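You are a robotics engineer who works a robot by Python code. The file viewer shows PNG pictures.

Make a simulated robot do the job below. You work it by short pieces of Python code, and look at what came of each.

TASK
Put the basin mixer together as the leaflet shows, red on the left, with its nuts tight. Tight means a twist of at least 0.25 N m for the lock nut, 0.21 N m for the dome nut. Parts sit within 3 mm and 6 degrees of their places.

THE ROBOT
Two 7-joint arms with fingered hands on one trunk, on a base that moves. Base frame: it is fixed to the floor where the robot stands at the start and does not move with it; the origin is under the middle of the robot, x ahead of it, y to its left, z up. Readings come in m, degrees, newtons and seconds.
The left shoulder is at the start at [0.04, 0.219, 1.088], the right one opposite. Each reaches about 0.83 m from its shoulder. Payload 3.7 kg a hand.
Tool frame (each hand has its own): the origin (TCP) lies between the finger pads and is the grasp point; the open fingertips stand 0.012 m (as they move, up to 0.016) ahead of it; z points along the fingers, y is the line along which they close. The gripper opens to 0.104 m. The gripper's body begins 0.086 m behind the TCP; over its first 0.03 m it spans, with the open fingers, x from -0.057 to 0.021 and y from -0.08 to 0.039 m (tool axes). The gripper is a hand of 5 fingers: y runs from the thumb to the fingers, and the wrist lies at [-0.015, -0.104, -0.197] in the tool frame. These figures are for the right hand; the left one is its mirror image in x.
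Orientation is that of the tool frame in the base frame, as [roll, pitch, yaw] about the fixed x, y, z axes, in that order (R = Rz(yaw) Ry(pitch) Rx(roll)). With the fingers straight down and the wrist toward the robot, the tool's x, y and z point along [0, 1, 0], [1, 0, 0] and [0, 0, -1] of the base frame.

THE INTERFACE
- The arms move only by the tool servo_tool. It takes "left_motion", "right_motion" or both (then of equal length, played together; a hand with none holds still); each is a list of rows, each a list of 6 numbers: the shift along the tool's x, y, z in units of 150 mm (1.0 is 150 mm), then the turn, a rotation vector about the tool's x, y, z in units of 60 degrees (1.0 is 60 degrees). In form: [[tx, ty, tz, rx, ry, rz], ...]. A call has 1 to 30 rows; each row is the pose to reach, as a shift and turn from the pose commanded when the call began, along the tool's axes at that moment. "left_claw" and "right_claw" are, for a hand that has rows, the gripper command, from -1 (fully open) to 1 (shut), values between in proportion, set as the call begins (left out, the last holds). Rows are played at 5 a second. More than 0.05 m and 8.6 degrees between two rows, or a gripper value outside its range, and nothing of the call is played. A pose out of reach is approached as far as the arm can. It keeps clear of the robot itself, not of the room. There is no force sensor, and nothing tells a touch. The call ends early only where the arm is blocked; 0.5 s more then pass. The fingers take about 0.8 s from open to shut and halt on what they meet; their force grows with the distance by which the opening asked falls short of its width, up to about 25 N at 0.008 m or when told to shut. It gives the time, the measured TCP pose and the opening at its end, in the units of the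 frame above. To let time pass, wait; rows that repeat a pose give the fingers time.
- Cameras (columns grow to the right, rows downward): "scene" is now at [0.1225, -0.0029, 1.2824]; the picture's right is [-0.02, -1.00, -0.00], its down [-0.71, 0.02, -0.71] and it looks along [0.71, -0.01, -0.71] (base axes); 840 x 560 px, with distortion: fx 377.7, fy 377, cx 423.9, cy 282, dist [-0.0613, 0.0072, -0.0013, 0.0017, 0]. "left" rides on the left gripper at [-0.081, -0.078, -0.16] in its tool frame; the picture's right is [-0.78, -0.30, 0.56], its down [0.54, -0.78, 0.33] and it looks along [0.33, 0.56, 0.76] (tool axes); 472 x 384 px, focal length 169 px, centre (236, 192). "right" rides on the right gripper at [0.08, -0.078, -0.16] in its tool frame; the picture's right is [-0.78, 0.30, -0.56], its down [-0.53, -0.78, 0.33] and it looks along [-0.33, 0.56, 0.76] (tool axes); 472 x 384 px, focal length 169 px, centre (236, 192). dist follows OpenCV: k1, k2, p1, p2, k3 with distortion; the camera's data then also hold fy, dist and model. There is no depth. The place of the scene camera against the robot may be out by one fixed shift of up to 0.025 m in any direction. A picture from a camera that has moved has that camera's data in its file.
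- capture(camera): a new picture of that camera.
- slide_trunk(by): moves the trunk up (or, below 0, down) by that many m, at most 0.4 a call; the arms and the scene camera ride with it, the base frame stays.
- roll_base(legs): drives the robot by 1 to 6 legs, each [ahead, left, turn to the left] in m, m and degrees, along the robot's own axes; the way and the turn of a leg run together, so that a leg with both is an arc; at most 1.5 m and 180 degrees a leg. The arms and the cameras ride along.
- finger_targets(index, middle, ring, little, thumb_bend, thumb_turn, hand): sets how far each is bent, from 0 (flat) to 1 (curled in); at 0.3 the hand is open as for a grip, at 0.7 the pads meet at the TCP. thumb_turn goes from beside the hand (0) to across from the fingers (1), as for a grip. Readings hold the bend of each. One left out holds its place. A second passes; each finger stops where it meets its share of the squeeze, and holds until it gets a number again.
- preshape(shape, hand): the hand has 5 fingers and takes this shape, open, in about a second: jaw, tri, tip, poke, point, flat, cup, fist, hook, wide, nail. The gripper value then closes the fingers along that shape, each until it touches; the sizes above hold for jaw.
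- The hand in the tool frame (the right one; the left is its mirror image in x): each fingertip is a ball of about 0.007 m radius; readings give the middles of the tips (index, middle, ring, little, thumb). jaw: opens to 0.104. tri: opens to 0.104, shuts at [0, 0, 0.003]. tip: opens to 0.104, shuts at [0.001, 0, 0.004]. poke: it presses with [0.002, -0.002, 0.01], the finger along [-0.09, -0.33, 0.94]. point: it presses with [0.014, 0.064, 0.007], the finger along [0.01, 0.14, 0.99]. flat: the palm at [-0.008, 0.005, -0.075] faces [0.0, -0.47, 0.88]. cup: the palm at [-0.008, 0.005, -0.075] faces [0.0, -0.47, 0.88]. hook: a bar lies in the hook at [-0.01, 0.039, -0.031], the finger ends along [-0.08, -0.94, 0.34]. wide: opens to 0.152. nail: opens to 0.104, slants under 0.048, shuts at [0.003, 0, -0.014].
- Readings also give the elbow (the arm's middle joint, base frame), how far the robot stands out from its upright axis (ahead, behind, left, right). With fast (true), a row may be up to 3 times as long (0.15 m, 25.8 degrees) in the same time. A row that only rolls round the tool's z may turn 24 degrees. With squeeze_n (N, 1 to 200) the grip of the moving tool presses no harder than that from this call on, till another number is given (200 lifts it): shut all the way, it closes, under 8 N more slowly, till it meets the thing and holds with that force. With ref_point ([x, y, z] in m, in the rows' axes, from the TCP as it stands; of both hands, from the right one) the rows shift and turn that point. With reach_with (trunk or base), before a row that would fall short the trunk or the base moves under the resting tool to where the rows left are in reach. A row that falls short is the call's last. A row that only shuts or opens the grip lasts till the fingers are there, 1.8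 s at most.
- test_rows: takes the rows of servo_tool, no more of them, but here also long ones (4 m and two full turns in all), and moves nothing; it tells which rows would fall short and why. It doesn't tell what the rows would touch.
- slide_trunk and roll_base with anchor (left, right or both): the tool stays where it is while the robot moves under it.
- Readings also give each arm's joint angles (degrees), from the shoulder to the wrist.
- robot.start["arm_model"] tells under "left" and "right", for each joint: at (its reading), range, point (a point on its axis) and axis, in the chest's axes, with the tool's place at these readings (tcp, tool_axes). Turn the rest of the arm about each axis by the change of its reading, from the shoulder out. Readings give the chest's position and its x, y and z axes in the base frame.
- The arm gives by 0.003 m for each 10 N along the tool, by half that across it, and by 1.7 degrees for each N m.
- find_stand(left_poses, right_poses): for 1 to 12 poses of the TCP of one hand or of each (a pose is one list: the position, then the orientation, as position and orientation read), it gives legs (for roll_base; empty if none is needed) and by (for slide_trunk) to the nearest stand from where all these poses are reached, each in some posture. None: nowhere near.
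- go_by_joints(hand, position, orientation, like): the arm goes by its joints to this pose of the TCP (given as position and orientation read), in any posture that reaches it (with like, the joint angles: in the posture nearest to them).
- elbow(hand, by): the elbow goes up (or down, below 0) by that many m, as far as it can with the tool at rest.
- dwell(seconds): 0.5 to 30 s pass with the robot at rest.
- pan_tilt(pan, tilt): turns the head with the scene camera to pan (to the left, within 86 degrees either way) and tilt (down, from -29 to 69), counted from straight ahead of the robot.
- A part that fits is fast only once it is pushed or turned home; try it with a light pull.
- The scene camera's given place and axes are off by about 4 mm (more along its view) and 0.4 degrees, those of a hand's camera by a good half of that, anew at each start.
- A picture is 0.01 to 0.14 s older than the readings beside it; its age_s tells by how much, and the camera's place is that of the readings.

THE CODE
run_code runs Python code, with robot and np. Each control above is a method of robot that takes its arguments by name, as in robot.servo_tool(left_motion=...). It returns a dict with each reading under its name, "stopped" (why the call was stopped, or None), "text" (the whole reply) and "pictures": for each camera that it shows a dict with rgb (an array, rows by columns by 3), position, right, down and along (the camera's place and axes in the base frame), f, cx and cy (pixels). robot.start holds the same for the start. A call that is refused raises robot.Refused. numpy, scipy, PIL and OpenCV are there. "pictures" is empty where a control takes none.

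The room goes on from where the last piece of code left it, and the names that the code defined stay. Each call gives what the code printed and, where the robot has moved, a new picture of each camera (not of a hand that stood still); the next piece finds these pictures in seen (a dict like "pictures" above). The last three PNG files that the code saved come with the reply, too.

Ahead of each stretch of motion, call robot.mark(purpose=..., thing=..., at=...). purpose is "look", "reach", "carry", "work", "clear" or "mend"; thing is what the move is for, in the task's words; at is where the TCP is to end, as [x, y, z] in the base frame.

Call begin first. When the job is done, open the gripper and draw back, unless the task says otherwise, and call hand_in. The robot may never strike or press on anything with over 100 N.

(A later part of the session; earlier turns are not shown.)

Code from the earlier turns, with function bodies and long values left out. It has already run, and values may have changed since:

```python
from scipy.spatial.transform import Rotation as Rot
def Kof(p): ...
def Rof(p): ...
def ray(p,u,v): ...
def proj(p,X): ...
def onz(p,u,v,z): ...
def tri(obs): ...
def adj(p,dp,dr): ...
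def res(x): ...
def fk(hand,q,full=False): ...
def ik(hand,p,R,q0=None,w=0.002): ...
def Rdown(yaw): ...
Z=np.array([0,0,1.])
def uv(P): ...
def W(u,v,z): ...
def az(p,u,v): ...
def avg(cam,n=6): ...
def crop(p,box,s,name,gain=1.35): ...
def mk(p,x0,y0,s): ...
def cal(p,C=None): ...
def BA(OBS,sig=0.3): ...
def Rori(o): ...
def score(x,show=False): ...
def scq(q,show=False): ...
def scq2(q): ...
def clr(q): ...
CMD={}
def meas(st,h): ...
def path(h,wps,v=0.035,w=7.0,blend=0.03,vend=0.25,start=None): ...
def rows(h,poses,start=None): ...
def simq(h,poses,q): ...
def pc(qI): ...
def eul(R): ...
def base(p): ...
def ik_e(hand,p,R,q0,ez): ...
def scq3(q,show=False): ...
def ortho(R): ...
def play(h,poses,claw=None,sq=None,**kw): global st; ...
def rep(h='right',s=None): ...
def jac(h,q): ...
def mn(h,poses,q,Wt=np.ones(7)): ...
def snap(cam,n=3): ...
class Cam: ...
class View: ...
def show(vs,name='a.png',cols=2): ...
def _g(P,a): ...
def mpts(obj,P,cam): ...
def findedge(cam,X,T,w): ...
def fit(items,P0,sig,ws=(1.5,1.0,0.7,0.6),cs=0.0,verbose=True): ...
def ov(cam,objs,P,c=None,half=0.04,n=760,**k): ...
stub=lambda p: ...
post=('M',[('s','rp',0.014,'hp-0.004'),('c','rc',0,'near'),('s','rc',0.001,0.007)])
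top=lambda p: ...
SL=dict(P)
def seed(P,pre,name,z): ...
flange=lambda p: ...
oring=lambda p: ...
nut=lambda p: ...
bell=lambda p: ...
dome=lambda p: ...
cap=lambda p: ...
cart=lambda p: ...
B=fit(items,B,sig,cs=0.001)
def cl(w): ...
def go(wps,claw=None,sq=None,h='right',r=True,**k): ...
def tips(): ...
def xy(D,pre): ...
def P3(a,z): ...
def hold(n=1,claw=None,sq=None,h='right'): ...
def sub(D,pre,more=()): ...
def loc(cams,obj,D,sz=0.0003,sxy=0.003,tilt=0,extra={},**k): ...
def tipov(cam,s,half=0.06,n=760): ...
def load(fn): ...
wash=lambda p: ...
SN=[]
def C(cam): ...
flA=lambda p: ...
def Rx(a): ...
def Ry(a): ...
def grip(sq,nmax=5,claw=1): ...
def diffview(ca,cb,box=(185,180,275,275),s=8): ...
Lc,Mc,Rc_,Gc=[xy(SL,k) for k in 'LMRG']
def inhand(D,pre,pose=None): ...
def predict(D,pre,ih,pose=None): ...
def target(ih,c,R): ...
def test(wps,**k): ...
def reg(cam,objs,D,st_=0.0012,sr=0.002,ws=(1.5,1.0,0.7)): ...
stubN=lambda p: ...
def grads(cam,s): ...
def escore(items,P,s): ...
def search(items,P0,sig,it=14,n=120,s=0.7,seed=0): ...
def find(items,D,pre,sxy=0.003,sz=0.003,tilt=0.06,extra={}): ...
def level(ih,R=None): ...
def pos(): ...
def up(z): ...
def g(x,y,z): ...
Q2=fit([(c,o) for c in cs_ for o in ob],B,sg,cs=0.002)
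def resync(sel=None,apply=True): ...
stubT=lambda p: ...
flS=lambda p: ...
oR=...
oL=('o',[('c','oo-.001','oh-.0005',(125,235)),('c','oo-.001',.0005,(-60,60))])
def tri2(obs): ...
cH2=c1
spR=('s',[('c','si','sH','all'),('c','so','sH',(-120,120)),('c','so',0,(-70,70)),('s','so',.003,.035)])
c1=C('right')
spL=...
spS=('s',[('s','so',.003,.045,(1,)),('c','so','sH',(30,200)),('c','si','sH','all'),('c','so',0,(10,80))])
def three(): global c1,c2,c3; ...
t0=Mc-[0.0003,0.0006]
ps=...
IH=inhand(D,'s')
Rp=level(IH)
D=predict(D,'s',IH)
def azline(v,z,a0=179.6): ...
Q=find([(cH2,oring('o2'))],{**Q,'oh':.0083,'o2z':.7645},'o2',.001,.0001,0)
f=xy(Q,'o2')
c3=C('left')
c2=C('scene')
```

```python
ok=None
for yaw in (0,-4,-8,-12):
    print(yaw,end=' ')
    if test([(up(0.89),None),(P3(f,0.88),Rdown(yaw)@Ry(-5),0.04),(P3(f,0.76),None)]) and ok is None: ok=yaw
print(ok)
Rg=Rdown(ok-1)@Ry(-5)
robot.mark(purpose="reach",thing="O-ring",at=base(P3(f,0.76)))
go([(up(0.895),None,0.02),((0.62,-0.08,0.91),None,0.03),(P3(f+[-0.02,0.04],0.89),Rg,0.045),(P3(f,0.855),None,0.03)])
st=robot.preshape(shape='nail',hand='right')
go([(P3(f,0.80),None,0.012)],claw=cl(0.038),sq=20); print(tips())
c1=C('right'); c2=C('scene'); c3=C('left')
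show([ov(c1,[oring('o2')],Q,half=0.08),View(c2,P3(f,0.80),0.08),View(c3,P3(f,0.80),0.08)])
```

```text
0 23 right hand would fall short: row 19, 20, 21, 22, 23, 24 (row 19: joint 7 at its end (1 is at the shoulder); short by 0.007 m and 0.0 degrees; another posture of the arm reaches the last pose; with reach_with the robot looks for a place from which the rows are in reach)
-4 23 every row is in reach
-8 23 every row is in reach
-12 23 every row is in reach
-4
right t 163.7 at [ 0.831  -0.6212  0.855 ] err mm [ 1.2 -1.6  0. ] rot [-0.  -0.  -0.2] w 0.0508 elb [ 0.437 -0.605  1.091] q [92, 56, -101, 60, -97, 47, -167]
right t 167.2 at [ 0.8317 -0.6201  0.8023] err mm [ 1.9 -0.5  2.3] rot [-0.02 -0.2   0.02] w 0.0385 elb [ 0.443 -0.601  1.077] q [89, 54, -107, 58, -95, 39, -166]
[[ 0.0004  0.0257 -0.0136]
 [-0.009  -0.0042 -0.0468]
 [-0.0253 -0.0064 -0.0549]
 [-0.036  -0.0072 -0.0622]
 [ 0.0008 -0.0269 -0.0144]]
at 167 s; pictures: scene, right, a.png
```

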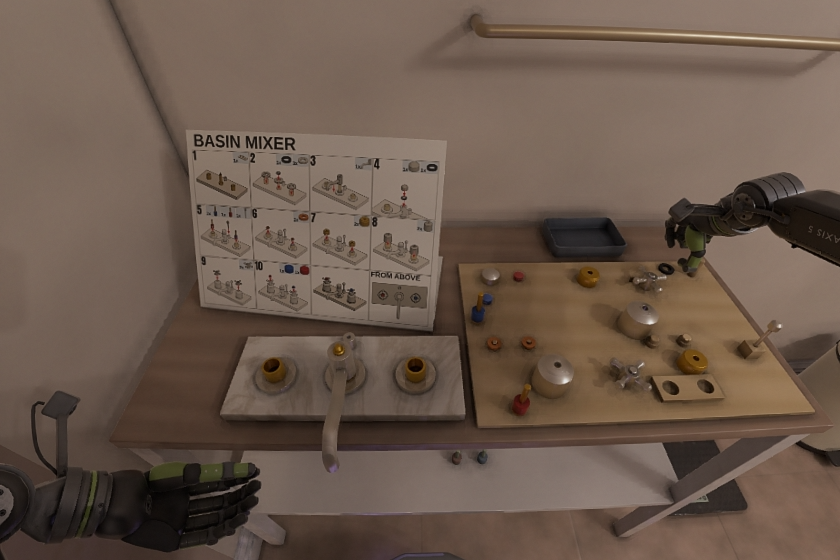

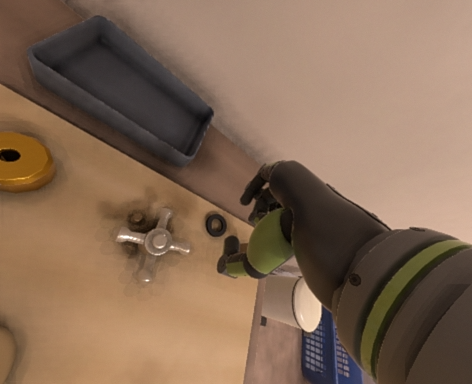

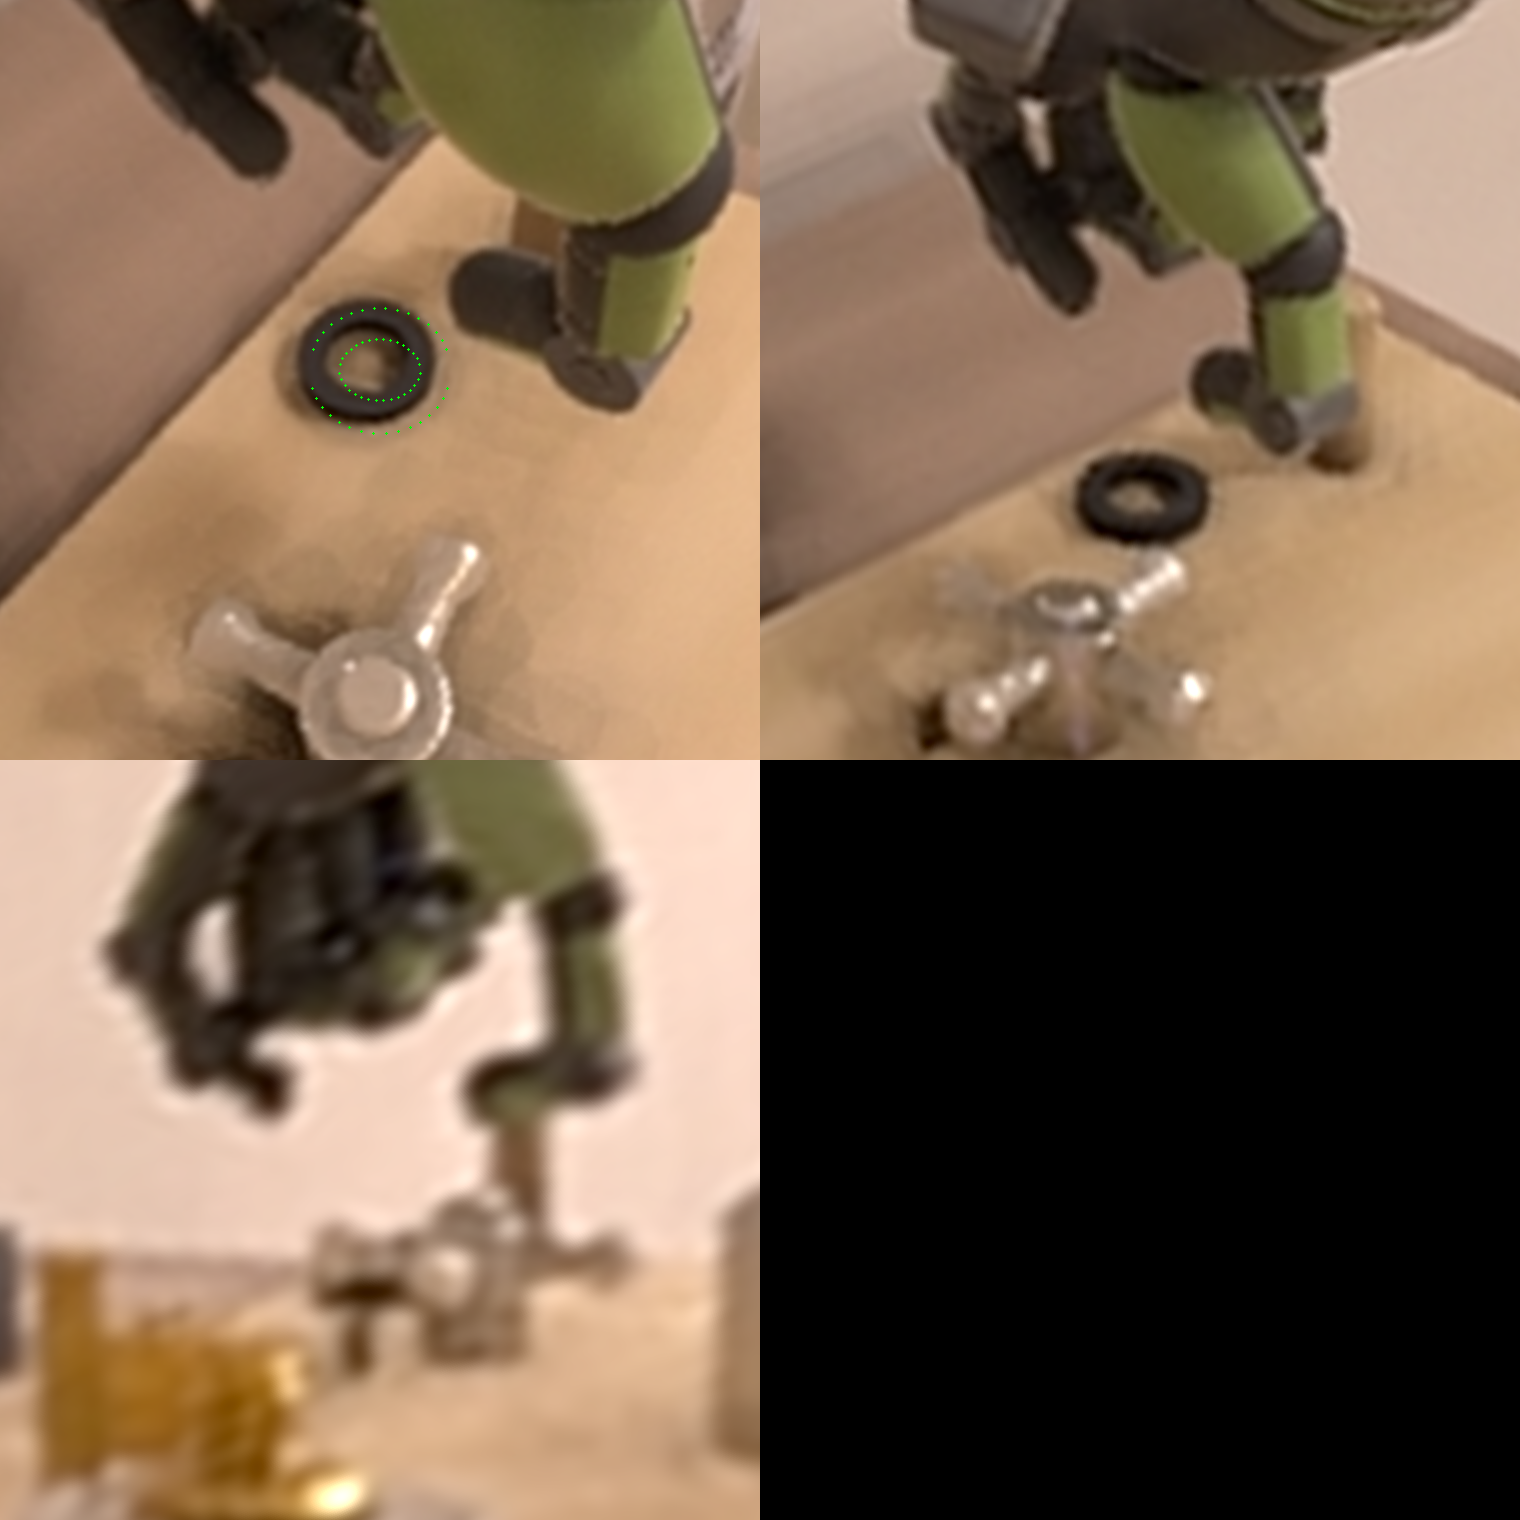

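```python
# mean camera mount from all right pictures since the resync
rs=[c for c in SN if c.p['cam']=='right'][18:]
offs=[];rots=[]
for c in rs:
    c0_=Cam(c.p); p,R=c.p['cmd']['right']; offs.append(R.T@(c0_.o-p)); rots.append(R.T@c0_.M)
offs=np.array(offs); print(len(rs),np.median(offs,0),offs.std(0))
MO=np.median(offs,0); MR=Rot.from_matrix(rots).mean().as_matrix()
def atcmd(c,w=1.0):
    p,R=c.p['cmd']['right']; c.o=w*(p+R@MO)+(1-w)*c.o; c.M=R@MR; return c
atcmd(c1)
Q=find([(c1,oring('o2'))],Q,'o2',.002,.0001,0)
show([ov(c1,[oring('o2')],Q,half=0.05)])
```

```text
25 [ 0.0787 -0.0789 -0.1601] [0.0012 0.0018 0.0014]
o2x=830.4(0.1) o2y=-618.4(0.1) o2z=764.5(0.1) | med res 0.10 px
at 167 s; pictures: a.png
```

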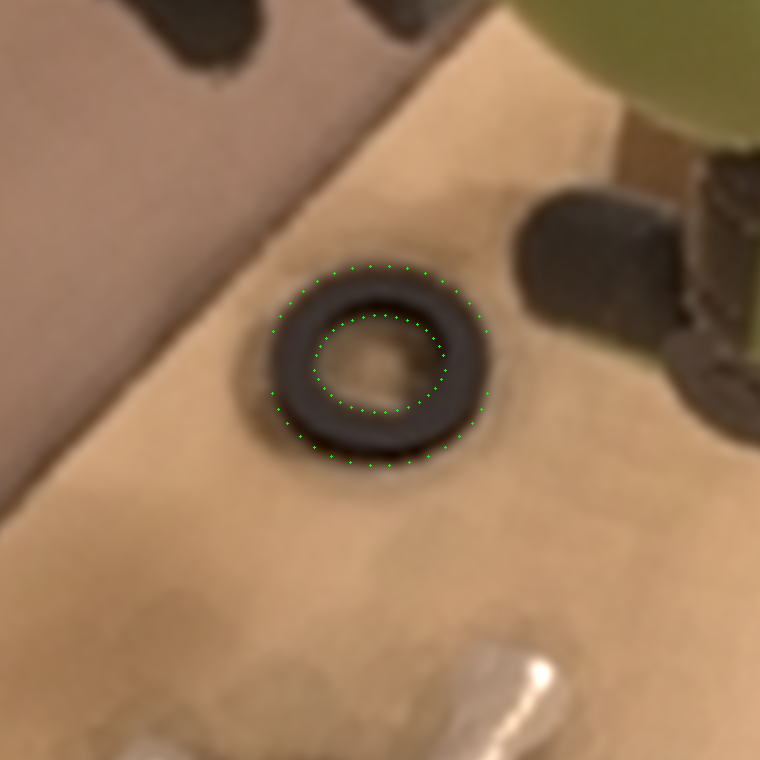

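```python
f=(P3(xy(Q,'o2'),0.7685)-Rg@[0.002,-0.0007,-0.008])[:2]
go([(P3(f,0.77),None,0.012),(P3(f,0.7592),None,0.004)])
ca=C('right')
grip(5); rep()
c0=C('right')
robot.mark(purpose="carry",thing="O-ring",at=base(P3(Mc,0.842)))
go([(P3(f,0.785),None,0.008),(P3(f,0.81),None,0.015)]); print(tips()[[0,4]])
c4=C('right'); c2=C('scene')
show(diffview(ca,c0)+diffview(c4,c4)[:1]+[View(c2,pos()+[0,0,-.01],0.07)])
```

```text
right t 168.9 at [ 0.831  -0.6196  0.7615] err mm [0.2 1.6 2.3] rot [-0.01 -0.1   0.01] w 0.0389 elb [ 0.452 -0.594  1.054] q [83, 52, -106, 54, -94, 34, -167]
right t 169.8 at [ 0.831  -0.6196  0.7613] err mm [0.2 1.6 2.1] rot [-0.01 -0.1   0.01] w 0.037 elb [ 0.452 -0.593  1.055] q [83, 52, -106, 54, -94, 34, -167]
 w 0.0353 w 0.0344
[[ 0.002   0.0259 -0.014 ]
 [-0.0099 -0.0032 -0.0571]
 [ 0.0031 -0.0211 -0.016 ]]
right t 171.1 at [ 0.8328 -0.6202  0.7608] err mm [2.  0.9 1.6] rot [-0.02 -0.2   0.02] w 0.0344 elb [ 0.453 -0.593  1.058] q [83, 52, -106, 54, -94, 34, -167]
right t 174.4 at [ 0.8301 -0.6207  0.8092] err mm [-0.7  0.5 -0.8] rot [0. 0. 0.] w 0.0097 elb [ 0.442 -0.602  1.078] q [89, 55, -105, 58, -96, 40, -166]
[[ 0.0038  0.0066 -0.0121]
 [ 0.0027 -0.0191 -0.0151]]
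at 175 s; pictures: scene, right, a.png
```

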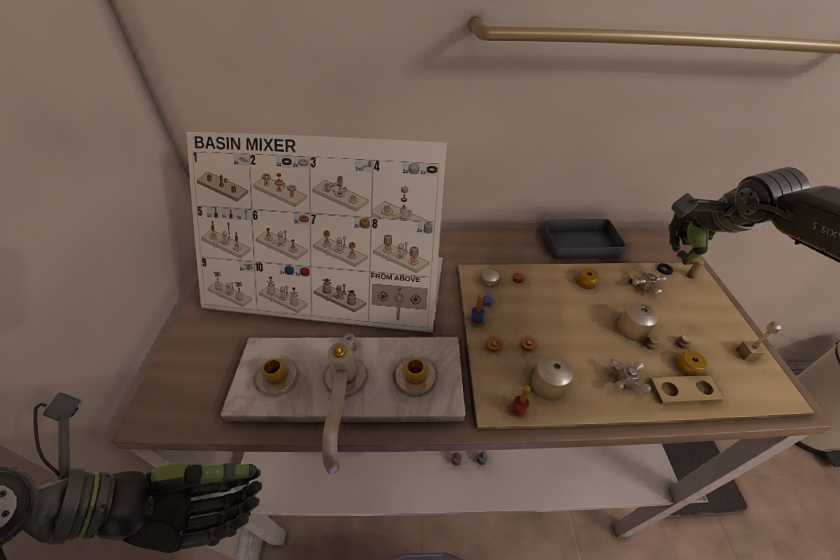

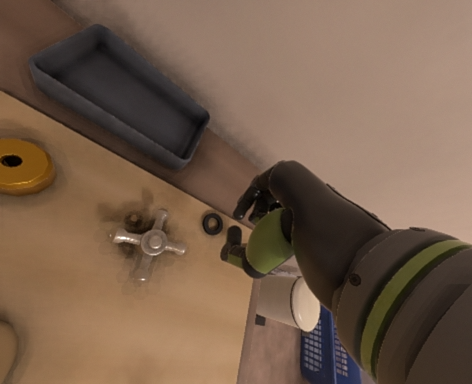

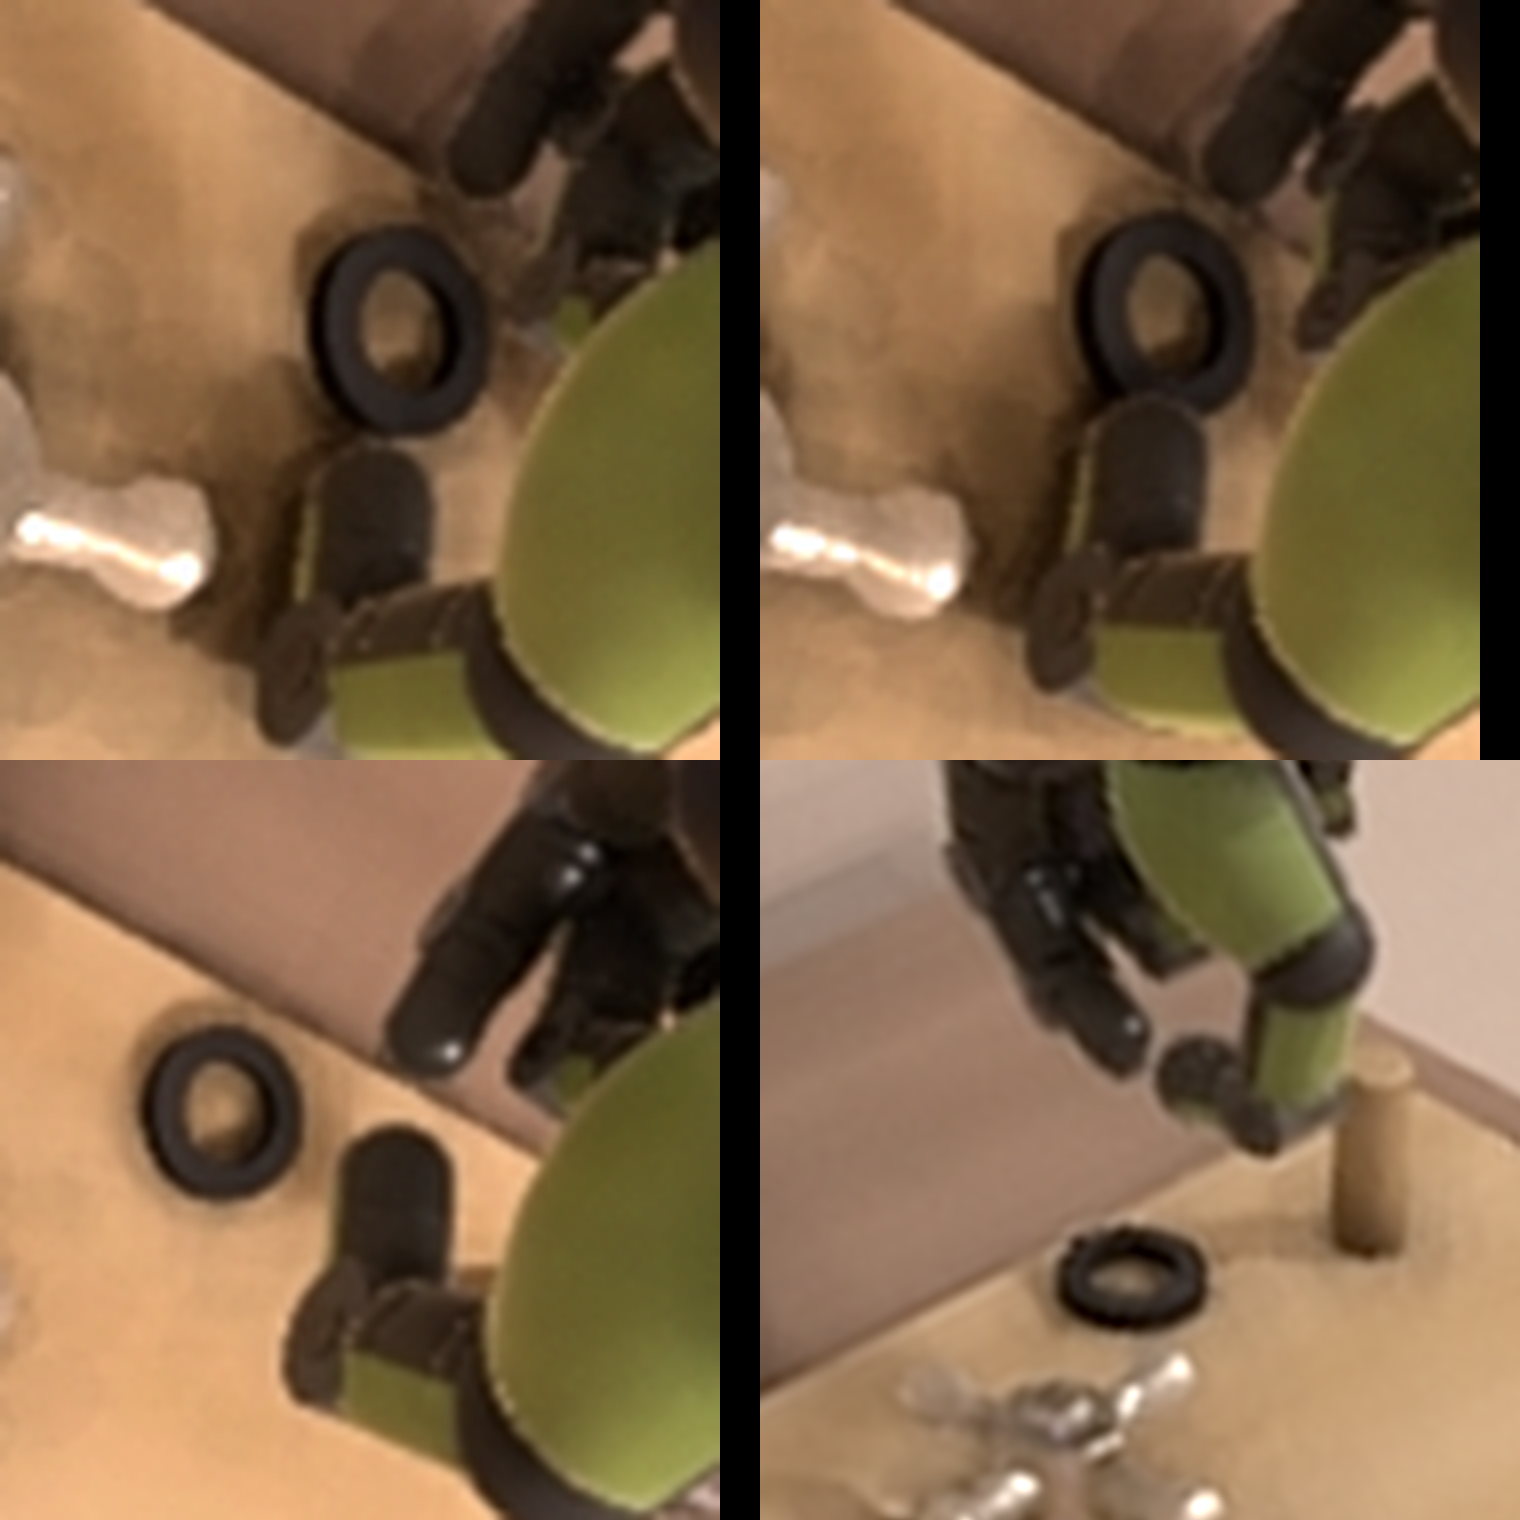

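```python
atcmd(c4); Q=find([(c4,oring('o2'))],Q,'o2',.002,.0001,0)
f=(P3(xy(Q,'o2'),0.7685)-Rg@[0.002,0.0022,-0.008])[:2]
robot.mark(purpose="mend",thing="O-ring",at=base(P3(f,0.76)))
go([(P3(f,0.77),None,0.012),(P3(f,0.7600),None,0.004)],claw=cl(0.037),sq=20); print(tips()[[0,4]])
ca=C('right')
def grip(sq,want=None,nmax=6,claw=1):
    global st
    hold(2,claw=claw,sq=sq); w=st['right_grip_width']
    for i in range(nmax):
        st=robot.dwell(seconds=0.5); w2=st['right_grip_width']; print(' w',w2,end='')
        if abs(w2-w)<0.0012 and (want is None or w2<want or i>=2): break
        w=w2
    print(); print(tips()[[0,1,4]])
    return want is None or st['right_grip_width']<want
ok=grip(5,0.026)
c0=C('right')
if ok:
    robot.mark(purpose="carry",thing="O-ring",at=base(P3(Mc,0.842)))
    go([(P3(f,0.785),None,0.008),(P3(f,0.81),None,0.015)]); print(tips()[[0,4]])
c4=C('right'); c2=C('scene')
show(diffview(ca,c0)+diffview(c4,c4)[:1]+[View(c2,pos()+[0,0,-.01],0.07)])
```

```text
o2x=834.7(0.1) o2y=-619.9(0.1) o2z=764.5(0.1) | med res 0.10 px
right t 176.4 at [ 0.8331 -0.6222  0.7619] err mm [0.8 0.2 1.9] rot [0. 0. 0.] w 0.0373 elb [ 0.453 -0.592  1.054] q [82, 52, -105, 53, -94, 35, -168]
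[[ 0.0011  0.0262 -0.0142]
 [ 0.0019 -0.0261 -0.0152]]
right t 177.5 at [ 0.8331 -0.6225  0.7619] err mm [ 0.7 -0.1  1.9] rot [0. 0. 0.] w 0.0321 elb [ 0.453 -0.592  1.054] q [82, 52, -105, 53, -94, 35, -168]
 w 0.0256 w 0.0254
[[ 0.0032  0.0193 -0.0132]
 [-0.0094 -0.0029 -0.0563]
 [ 0.0017 -0.0196 -0.0162]]
right t 180.4 at [ 0.834  -0.6233  0.8092] err mm [ 1.6 -1.  -0.8] rot [-0.01 -0.1   0.01] w 0.025 elb [ 0.444 -0.601  1.078] q [88, 54, -104, 57, -95, 41, -167]
[[ 0.0032  0.0193 -0.0132]
 [ 0.0017 -0.0196 -0.0162]]
at 180 s; pictures: scene, right, a.png
```

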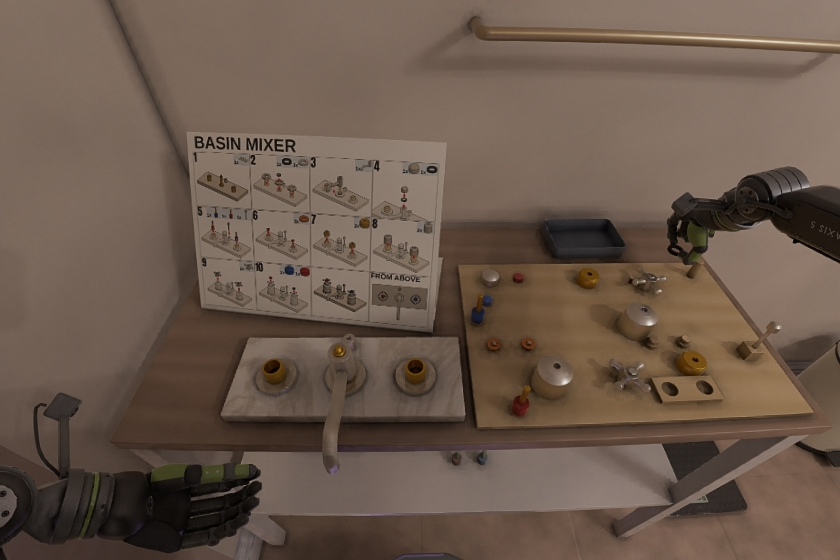

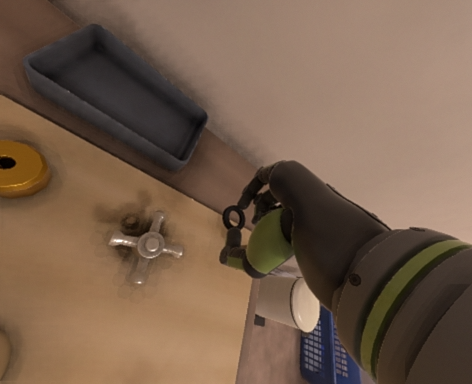

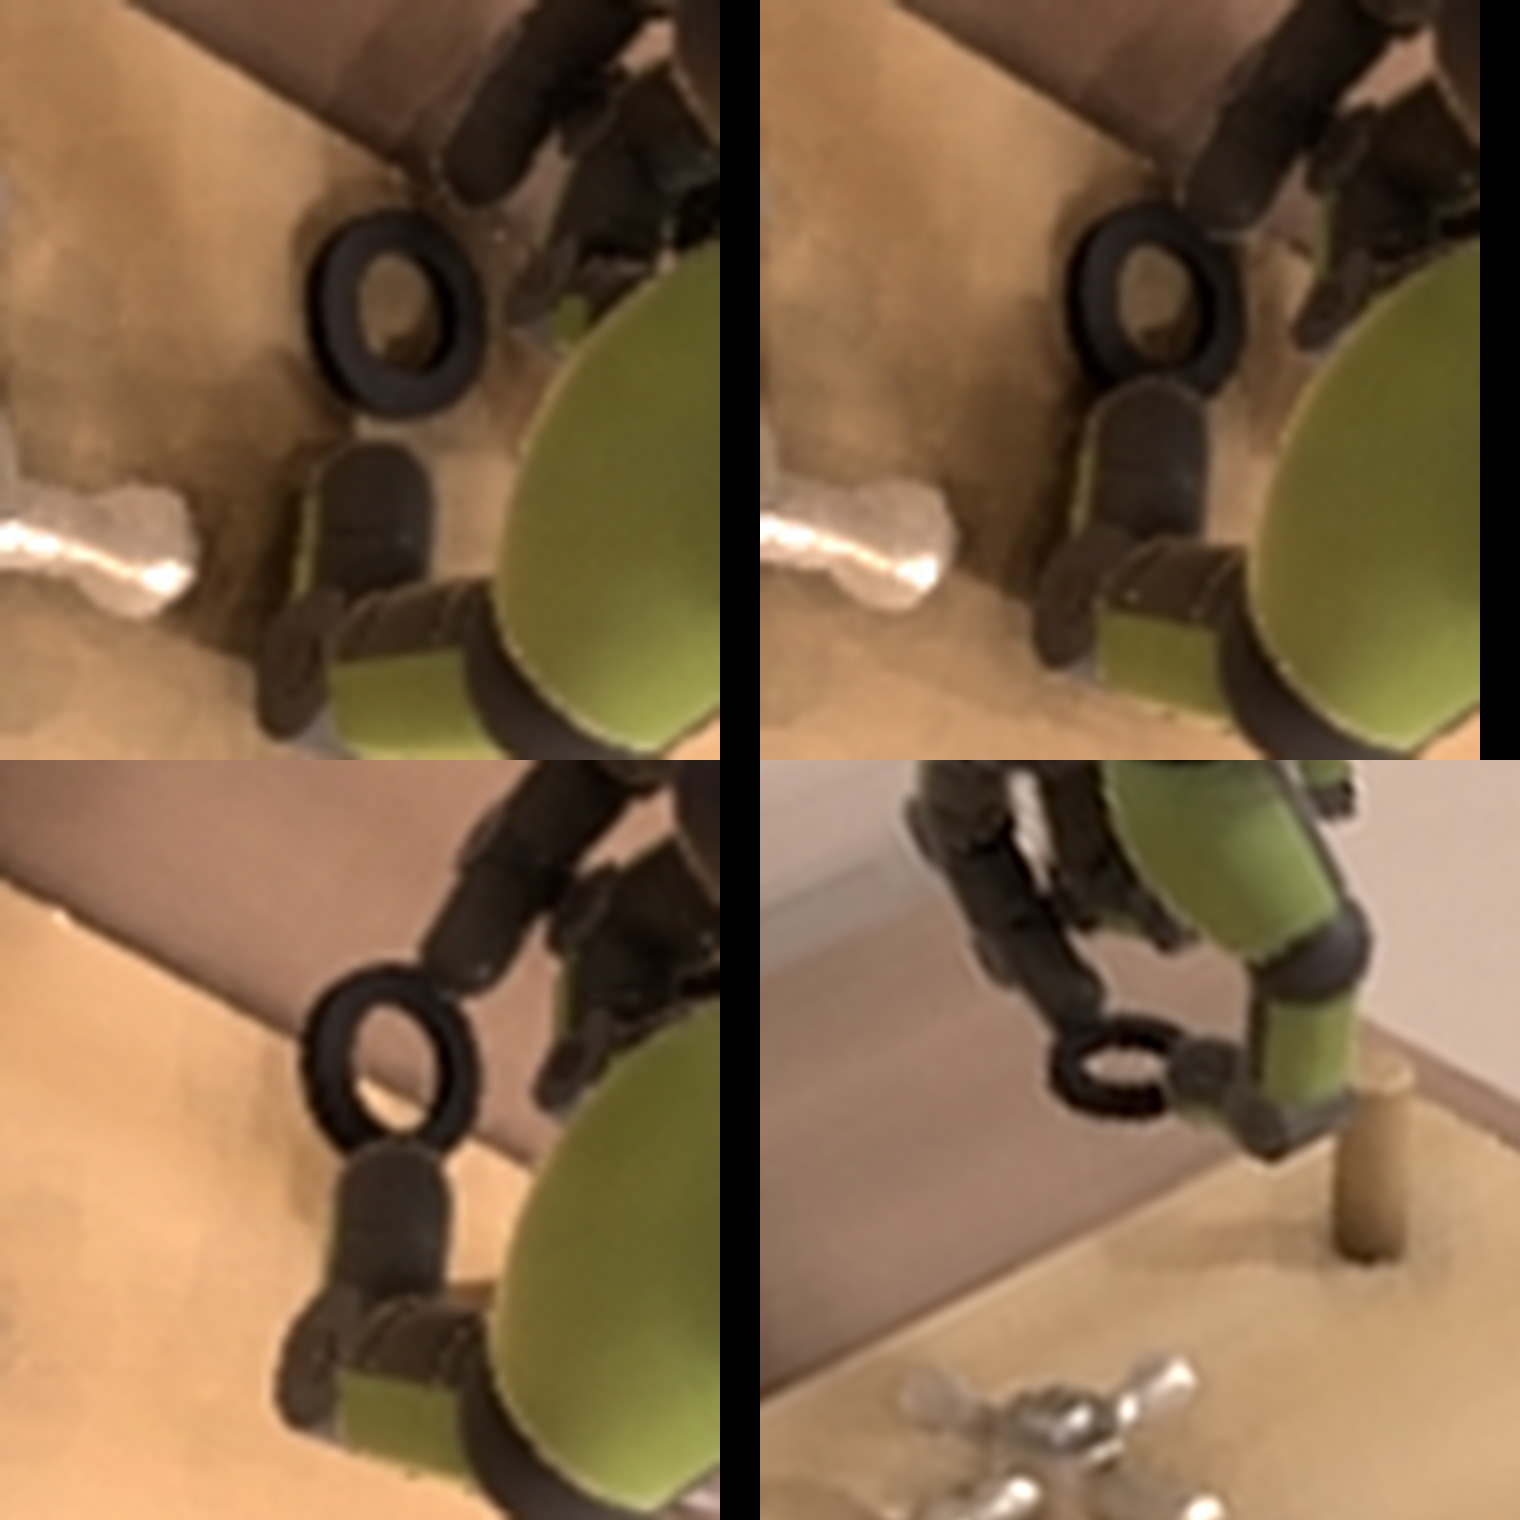

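```python
IH=(np.array([0.0022,0.0008,-0.0045]),Rg.T@Z)
Rp=Rdown(24)@Ry(-5)
go([(P3(f+[-0.03,0.03],0.87),None,0.025),(P3(Mc+[0.01,-0.04],0.88),Rp,0.04),(*target(IH,P3(Mc,0.875),Rp),0.02),(*target(IH,P3(Mc,0.861),Rp),0.01)])
c1=C('right'); c3=C('left')
D=predict({**SL,**B},'o',IH); D.update(sx=Mc[0],sy=Mc[1],sz=0.7945,sa=0,sb=0)
SL.update({k:D[k] for k in ('sx','sy','sz','sa','sb','so','sH','si')})
spFix=('s',[('s','so',.004,.018),('s','so',.038,.05),('c','so',0,(-70,70))])
reg(c3,[flS('M'),stubT('L'),flS('L'),('s',[('s','so',.004,.05,(-1,)),('s','so',.004,.015,(1,)),('s','so',.038,.05,(1,))])],SL,sr=1e-4,ws=(2,1.5,1,.7))
reg(c1,[flS('M'),flS('L'),stubT('L'),stubT('R')],SL,sr=5e-4,ws=(2,1.5,1,.7))
D=find([(c1,oR),(c3,oL)],D,'o',.0015,.0015,.05)
v1=ov(c1,[oR,('s',[('c','so','sH','all')]),flS('M')],D,half=0.04); v2=ov(c3,[oL,('s',[('c','so','sH','all')])],D,half=0.04)
for z in (0.848,0.858): v2.dots([P3(Mc,z)],(255,0,0),2); v1.dots([P3(Mc,z)],(255,0,0),2)
show([v1,v2]); print(inhand(D,'o'), xy(D,'o')-Mc)
```

```text
right t 186.0 at [ 0.5979 -0.0233  0.8588] err mm [-1.5  0.2  2.1] rot [ 0.26 -0.1   0.02] w 0.0249 elb [ 0.561 -0.349  1.114] q [96, 2, -101, 108, -126, 79, -92]
reg left [-0.4 -1.   0.9 -0.   0.  -0. ] med 0.19 n 150/158
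reg right [ 0.9  2.  -1.2  0.1  0.   0.3] med 0.20 n 168/186
ox=598.0(0.2) oy=-18.1(0.1) oz=861.5(0.1) oa=-13.3(10.6) ob=-41.3(8.8) | med res 0.10 px
(array([ 0.0051,  0.0009, -0.0052]), array([-0.1193, -0.0289, -0.9924])) [-0.0011  0.0027]
at 186 s; pictures: scene, right, a.png
```

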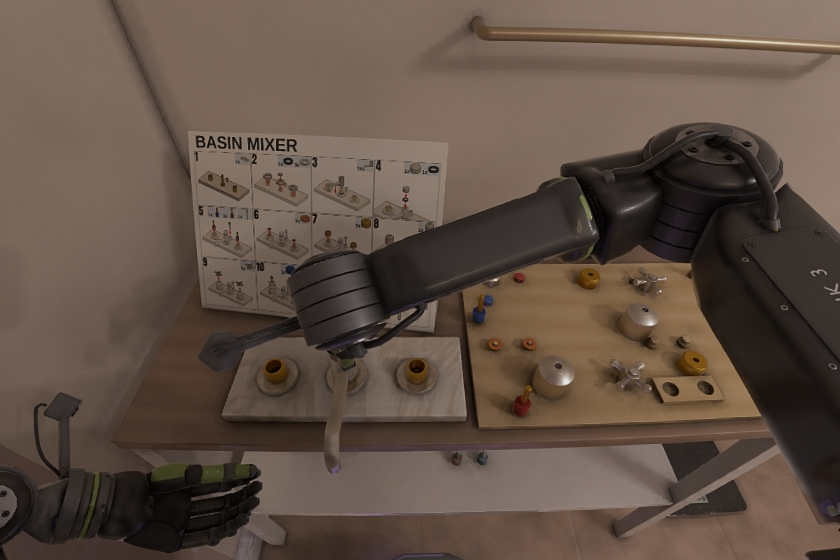

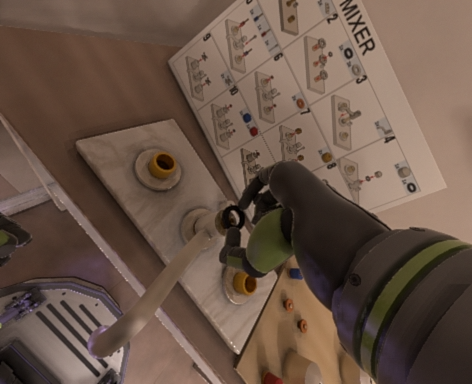

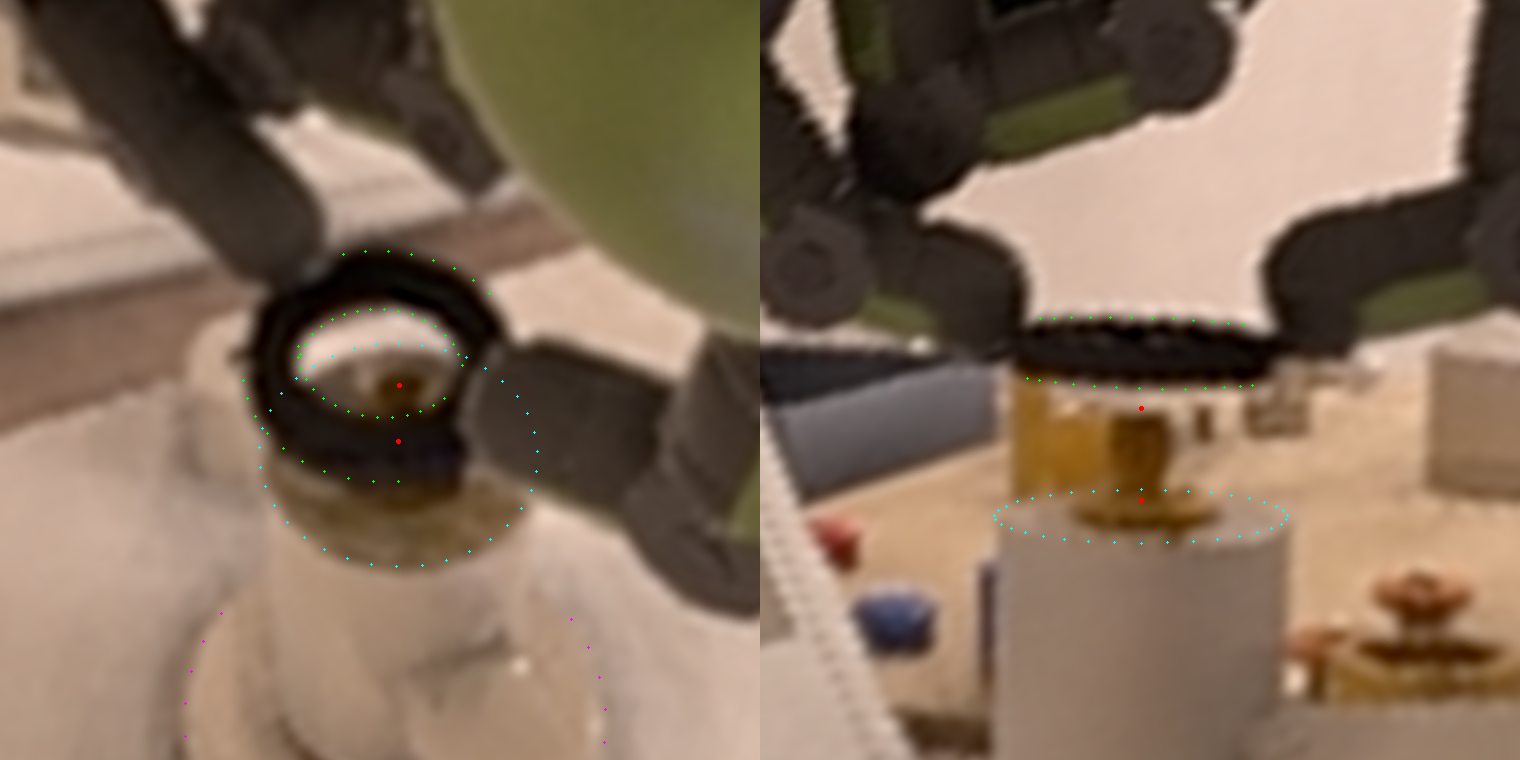

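```python
IH=inhand(D,'o'); Rp=level(IH)
go([(*target(IH,P3(Mc,0.855),Rp),0.004),(*target(IH,P3(Mc,0.8468),Rp),0.003)],w=2)
c1=C('right'); c3=C('left'); D=predict(D,'o',IH)
spLeft=('s',[('s','so',.004,.05,(-1,)),('s','so',.004,.015,(1,)),('s','so',.038,.05,(1,))])
reg(c3,[flS('M'),stubT('L'),flS('L'),spLeft],SL,sr=1e-4,ws=(2,1.5,1,.7))
reg(c1,[flS('M'),flS('L'),stubT('L'),stubT('R')],SL,sr=5e-4,ws=(2,1.5,1,.7))
v1=ov(c1,[oR,('s',[('c','so','sH','all')])],D,half=0.04); v2=ov(c3,[oL,('s',[('c','so','sH','all')])],D,half=0.04)
show([v1,v2])
```

```text
right t 187.7 at [ 0.601  -0.0283  0.8425] err mm [ 0.6 -1.9  0.2] rot [ 0.2  -0.32 -0.13] w 0.0249 elb [ 0.558 -0.34   1.11 ] q [95, 1, -102, 107, -126, 80, -94]
reg left [-0.3 -1.   0.9 -0.   0.  -0. ] med 0.20 n 148/158
reg right [ 0.3 -1.1 -0.1 -0.1  0.   0.3] med 0.19 n 156/186
at 188 s; pictures: scene, right, a.png
```

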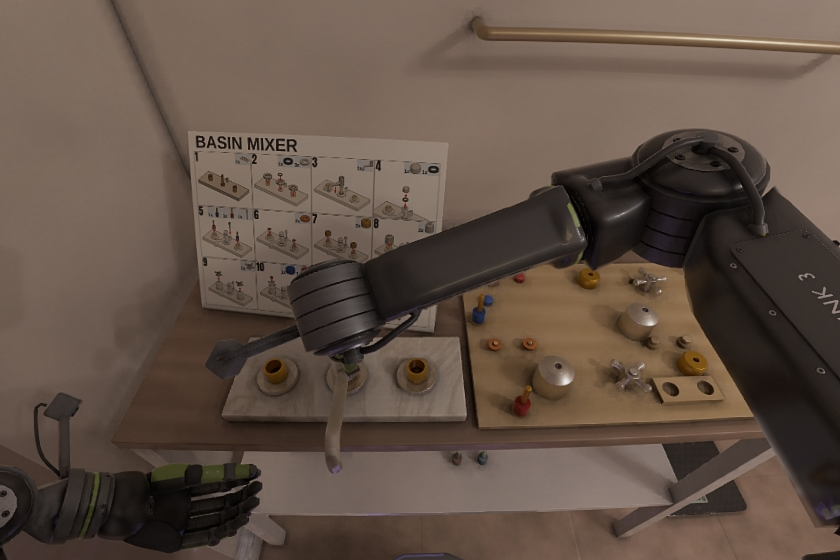

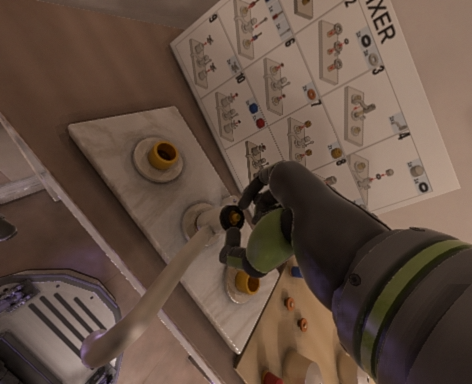

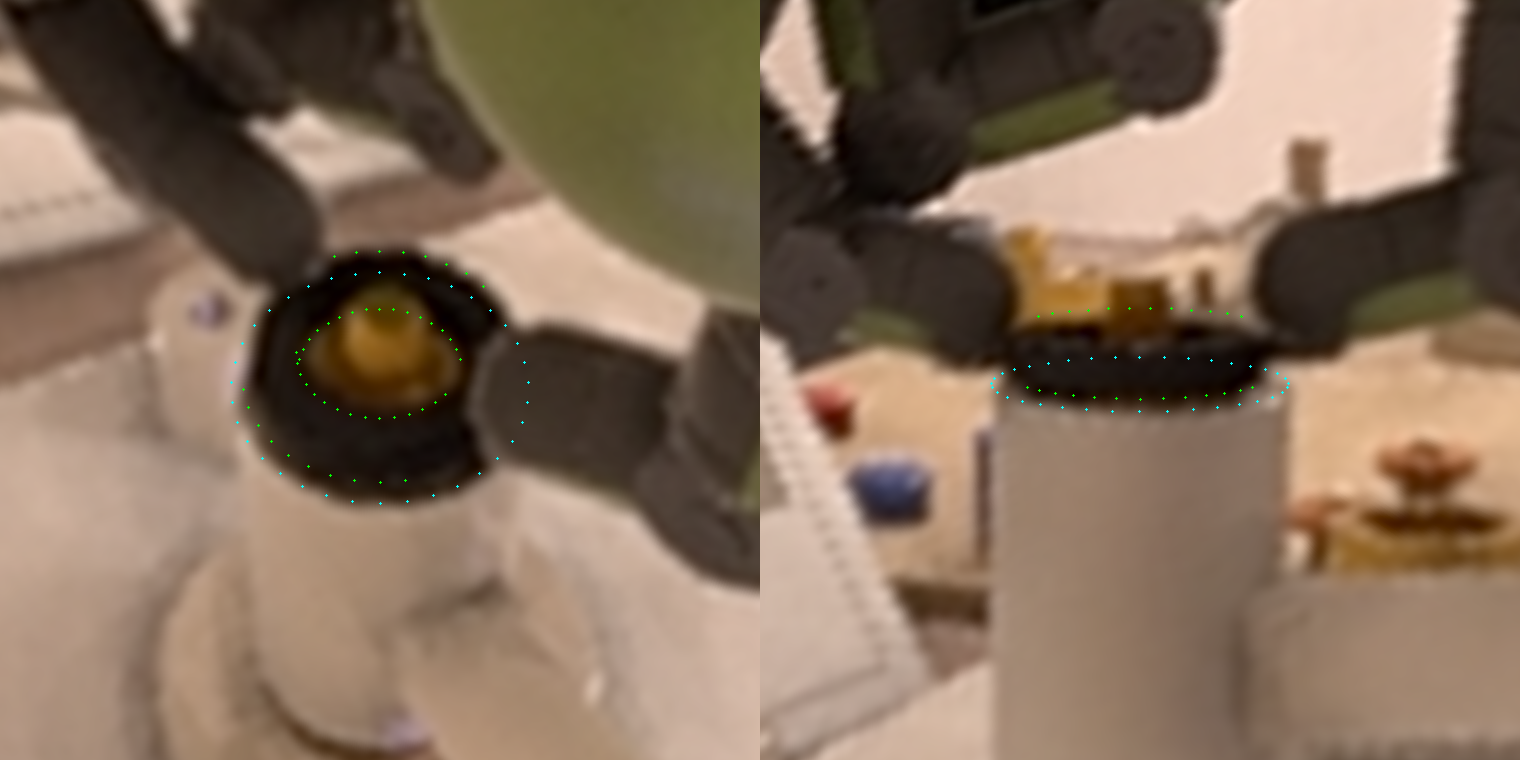

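```python
import inspect, types
print(CMD['right'][0], CMD['right'][1].round(3))
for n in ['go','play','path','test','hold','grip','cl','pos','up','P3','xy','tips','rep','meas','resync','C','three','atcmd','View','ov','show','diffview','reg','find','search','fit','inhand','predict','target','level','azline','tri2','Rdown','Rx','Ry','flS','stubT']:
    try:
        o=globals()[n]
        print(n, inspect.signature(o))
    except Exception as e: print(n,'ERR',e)
for n in ['nut','bell','dome','cap','cart','wash','oring','stub','guide','post','spLeft']:
    print(n, globals().get(n))
print({k:round(float(v),4) for k,v in B.items()})
print({k:round(float(v),4) for k,v in SL.items()})
```

```text
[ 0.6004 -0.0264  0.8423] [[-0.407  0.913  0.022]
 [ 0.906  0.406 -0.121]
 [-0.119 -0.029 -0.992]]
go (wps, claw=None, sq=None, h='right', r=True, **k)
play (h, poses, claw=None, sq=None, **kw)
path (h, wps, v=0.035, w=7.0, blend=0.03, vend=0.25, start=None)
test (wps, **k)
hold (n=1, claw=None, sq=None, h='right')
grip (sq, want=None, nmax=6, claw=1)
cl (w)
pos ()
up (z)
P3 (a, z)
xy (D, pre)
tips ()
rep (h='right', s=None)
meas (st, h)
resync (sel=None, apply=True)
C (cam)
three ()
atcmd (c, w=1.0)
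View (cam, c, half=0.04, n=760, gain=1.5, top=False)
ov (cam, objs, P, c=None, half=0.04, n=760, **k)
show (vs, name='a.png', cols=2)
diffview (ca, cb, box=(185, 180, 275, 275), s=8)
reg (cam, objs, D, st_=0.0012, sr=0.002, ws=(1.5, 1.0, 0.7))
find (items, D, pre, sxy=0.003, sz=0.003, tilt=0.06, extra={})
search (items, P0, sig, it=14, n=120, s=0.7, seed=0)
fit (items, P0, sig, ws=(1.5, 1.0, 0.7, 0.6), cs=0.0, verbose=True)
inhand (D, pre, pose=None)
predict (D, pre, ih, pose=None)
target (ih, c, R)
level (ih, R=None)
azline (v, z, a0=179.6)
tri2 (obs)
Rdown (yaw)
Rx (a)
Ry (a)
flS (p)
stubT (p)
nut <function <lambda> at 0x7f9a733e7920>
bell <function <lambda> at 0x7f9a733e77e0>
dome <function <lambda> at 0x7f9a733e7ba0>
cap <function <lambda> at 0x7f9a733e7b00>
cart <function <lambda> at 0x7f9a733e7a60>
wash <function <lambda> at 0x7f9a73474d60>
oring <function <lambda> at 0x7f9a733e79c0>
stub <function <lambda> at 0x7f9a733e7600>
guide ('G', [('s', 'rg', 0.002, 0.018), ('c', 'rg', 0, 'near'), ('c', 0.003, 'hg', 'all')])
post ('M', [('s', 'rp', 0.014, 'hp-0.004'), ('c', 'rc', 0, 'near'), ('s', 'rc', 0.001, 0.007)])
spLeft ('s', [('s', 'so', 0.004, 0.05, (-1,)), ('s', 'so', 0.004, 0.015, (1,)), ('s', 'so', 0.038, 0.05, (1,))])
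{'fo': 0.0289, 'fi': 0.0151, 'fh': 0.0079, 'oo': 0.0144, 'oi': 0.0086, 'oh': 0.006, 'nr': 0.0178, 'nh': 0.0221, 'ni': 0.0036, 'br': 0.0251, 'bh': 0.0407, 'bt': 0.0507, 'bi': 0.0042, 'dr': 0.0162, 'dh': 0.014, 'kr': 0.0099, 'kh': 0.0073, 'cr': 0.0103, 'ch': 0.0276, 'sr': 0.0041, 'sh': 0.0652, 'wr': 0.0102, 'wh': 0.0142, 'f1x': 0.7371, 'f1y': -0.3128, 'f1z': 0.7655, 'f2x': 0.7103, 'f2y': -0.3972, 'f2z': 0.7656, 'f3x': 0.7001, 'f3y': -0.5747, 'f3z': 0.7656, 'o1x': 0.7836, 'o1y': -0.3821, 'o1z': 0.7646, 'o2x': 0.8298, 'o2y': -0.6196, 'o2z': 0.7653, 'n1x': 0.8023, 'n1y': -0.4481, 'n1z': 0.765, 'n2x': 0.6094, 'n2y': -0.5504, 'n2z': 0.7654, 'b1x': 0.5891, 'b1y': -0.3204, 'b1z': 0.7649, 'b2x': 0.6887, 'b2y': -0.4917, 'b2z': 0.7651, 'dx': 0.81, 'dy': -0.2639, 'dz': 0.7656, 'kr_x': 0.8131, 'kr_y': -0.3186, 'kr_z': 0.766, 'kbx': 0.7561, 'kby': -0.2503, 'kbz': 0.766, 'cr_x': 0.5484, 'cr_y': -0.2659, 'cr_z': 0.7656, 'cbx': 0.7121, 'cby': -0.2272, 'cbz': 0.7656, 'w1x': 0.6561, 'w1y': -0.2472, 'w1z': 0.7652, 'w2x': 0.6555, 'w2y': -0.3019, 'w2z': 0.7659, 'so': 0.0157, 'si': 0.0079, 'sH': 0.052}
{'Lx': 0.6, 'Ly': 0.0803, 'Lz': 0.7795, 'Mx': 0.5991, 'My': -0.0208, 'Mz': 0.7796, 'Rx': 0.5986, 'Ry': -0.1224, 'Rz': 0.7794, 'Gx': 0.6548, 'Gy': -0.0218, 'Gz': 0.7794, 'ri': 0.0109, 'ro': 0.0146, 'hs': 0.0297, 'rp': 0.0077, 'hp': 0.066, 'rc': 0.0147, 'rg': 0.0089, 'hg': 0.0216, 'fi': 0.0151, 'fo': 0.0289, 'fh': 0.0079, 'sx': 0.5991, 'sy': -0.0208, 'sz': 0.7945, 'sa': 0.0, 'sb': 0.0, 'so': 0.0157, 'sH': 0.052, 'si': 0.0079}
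at 188 s; pictures: none, as the robot has not moved
```

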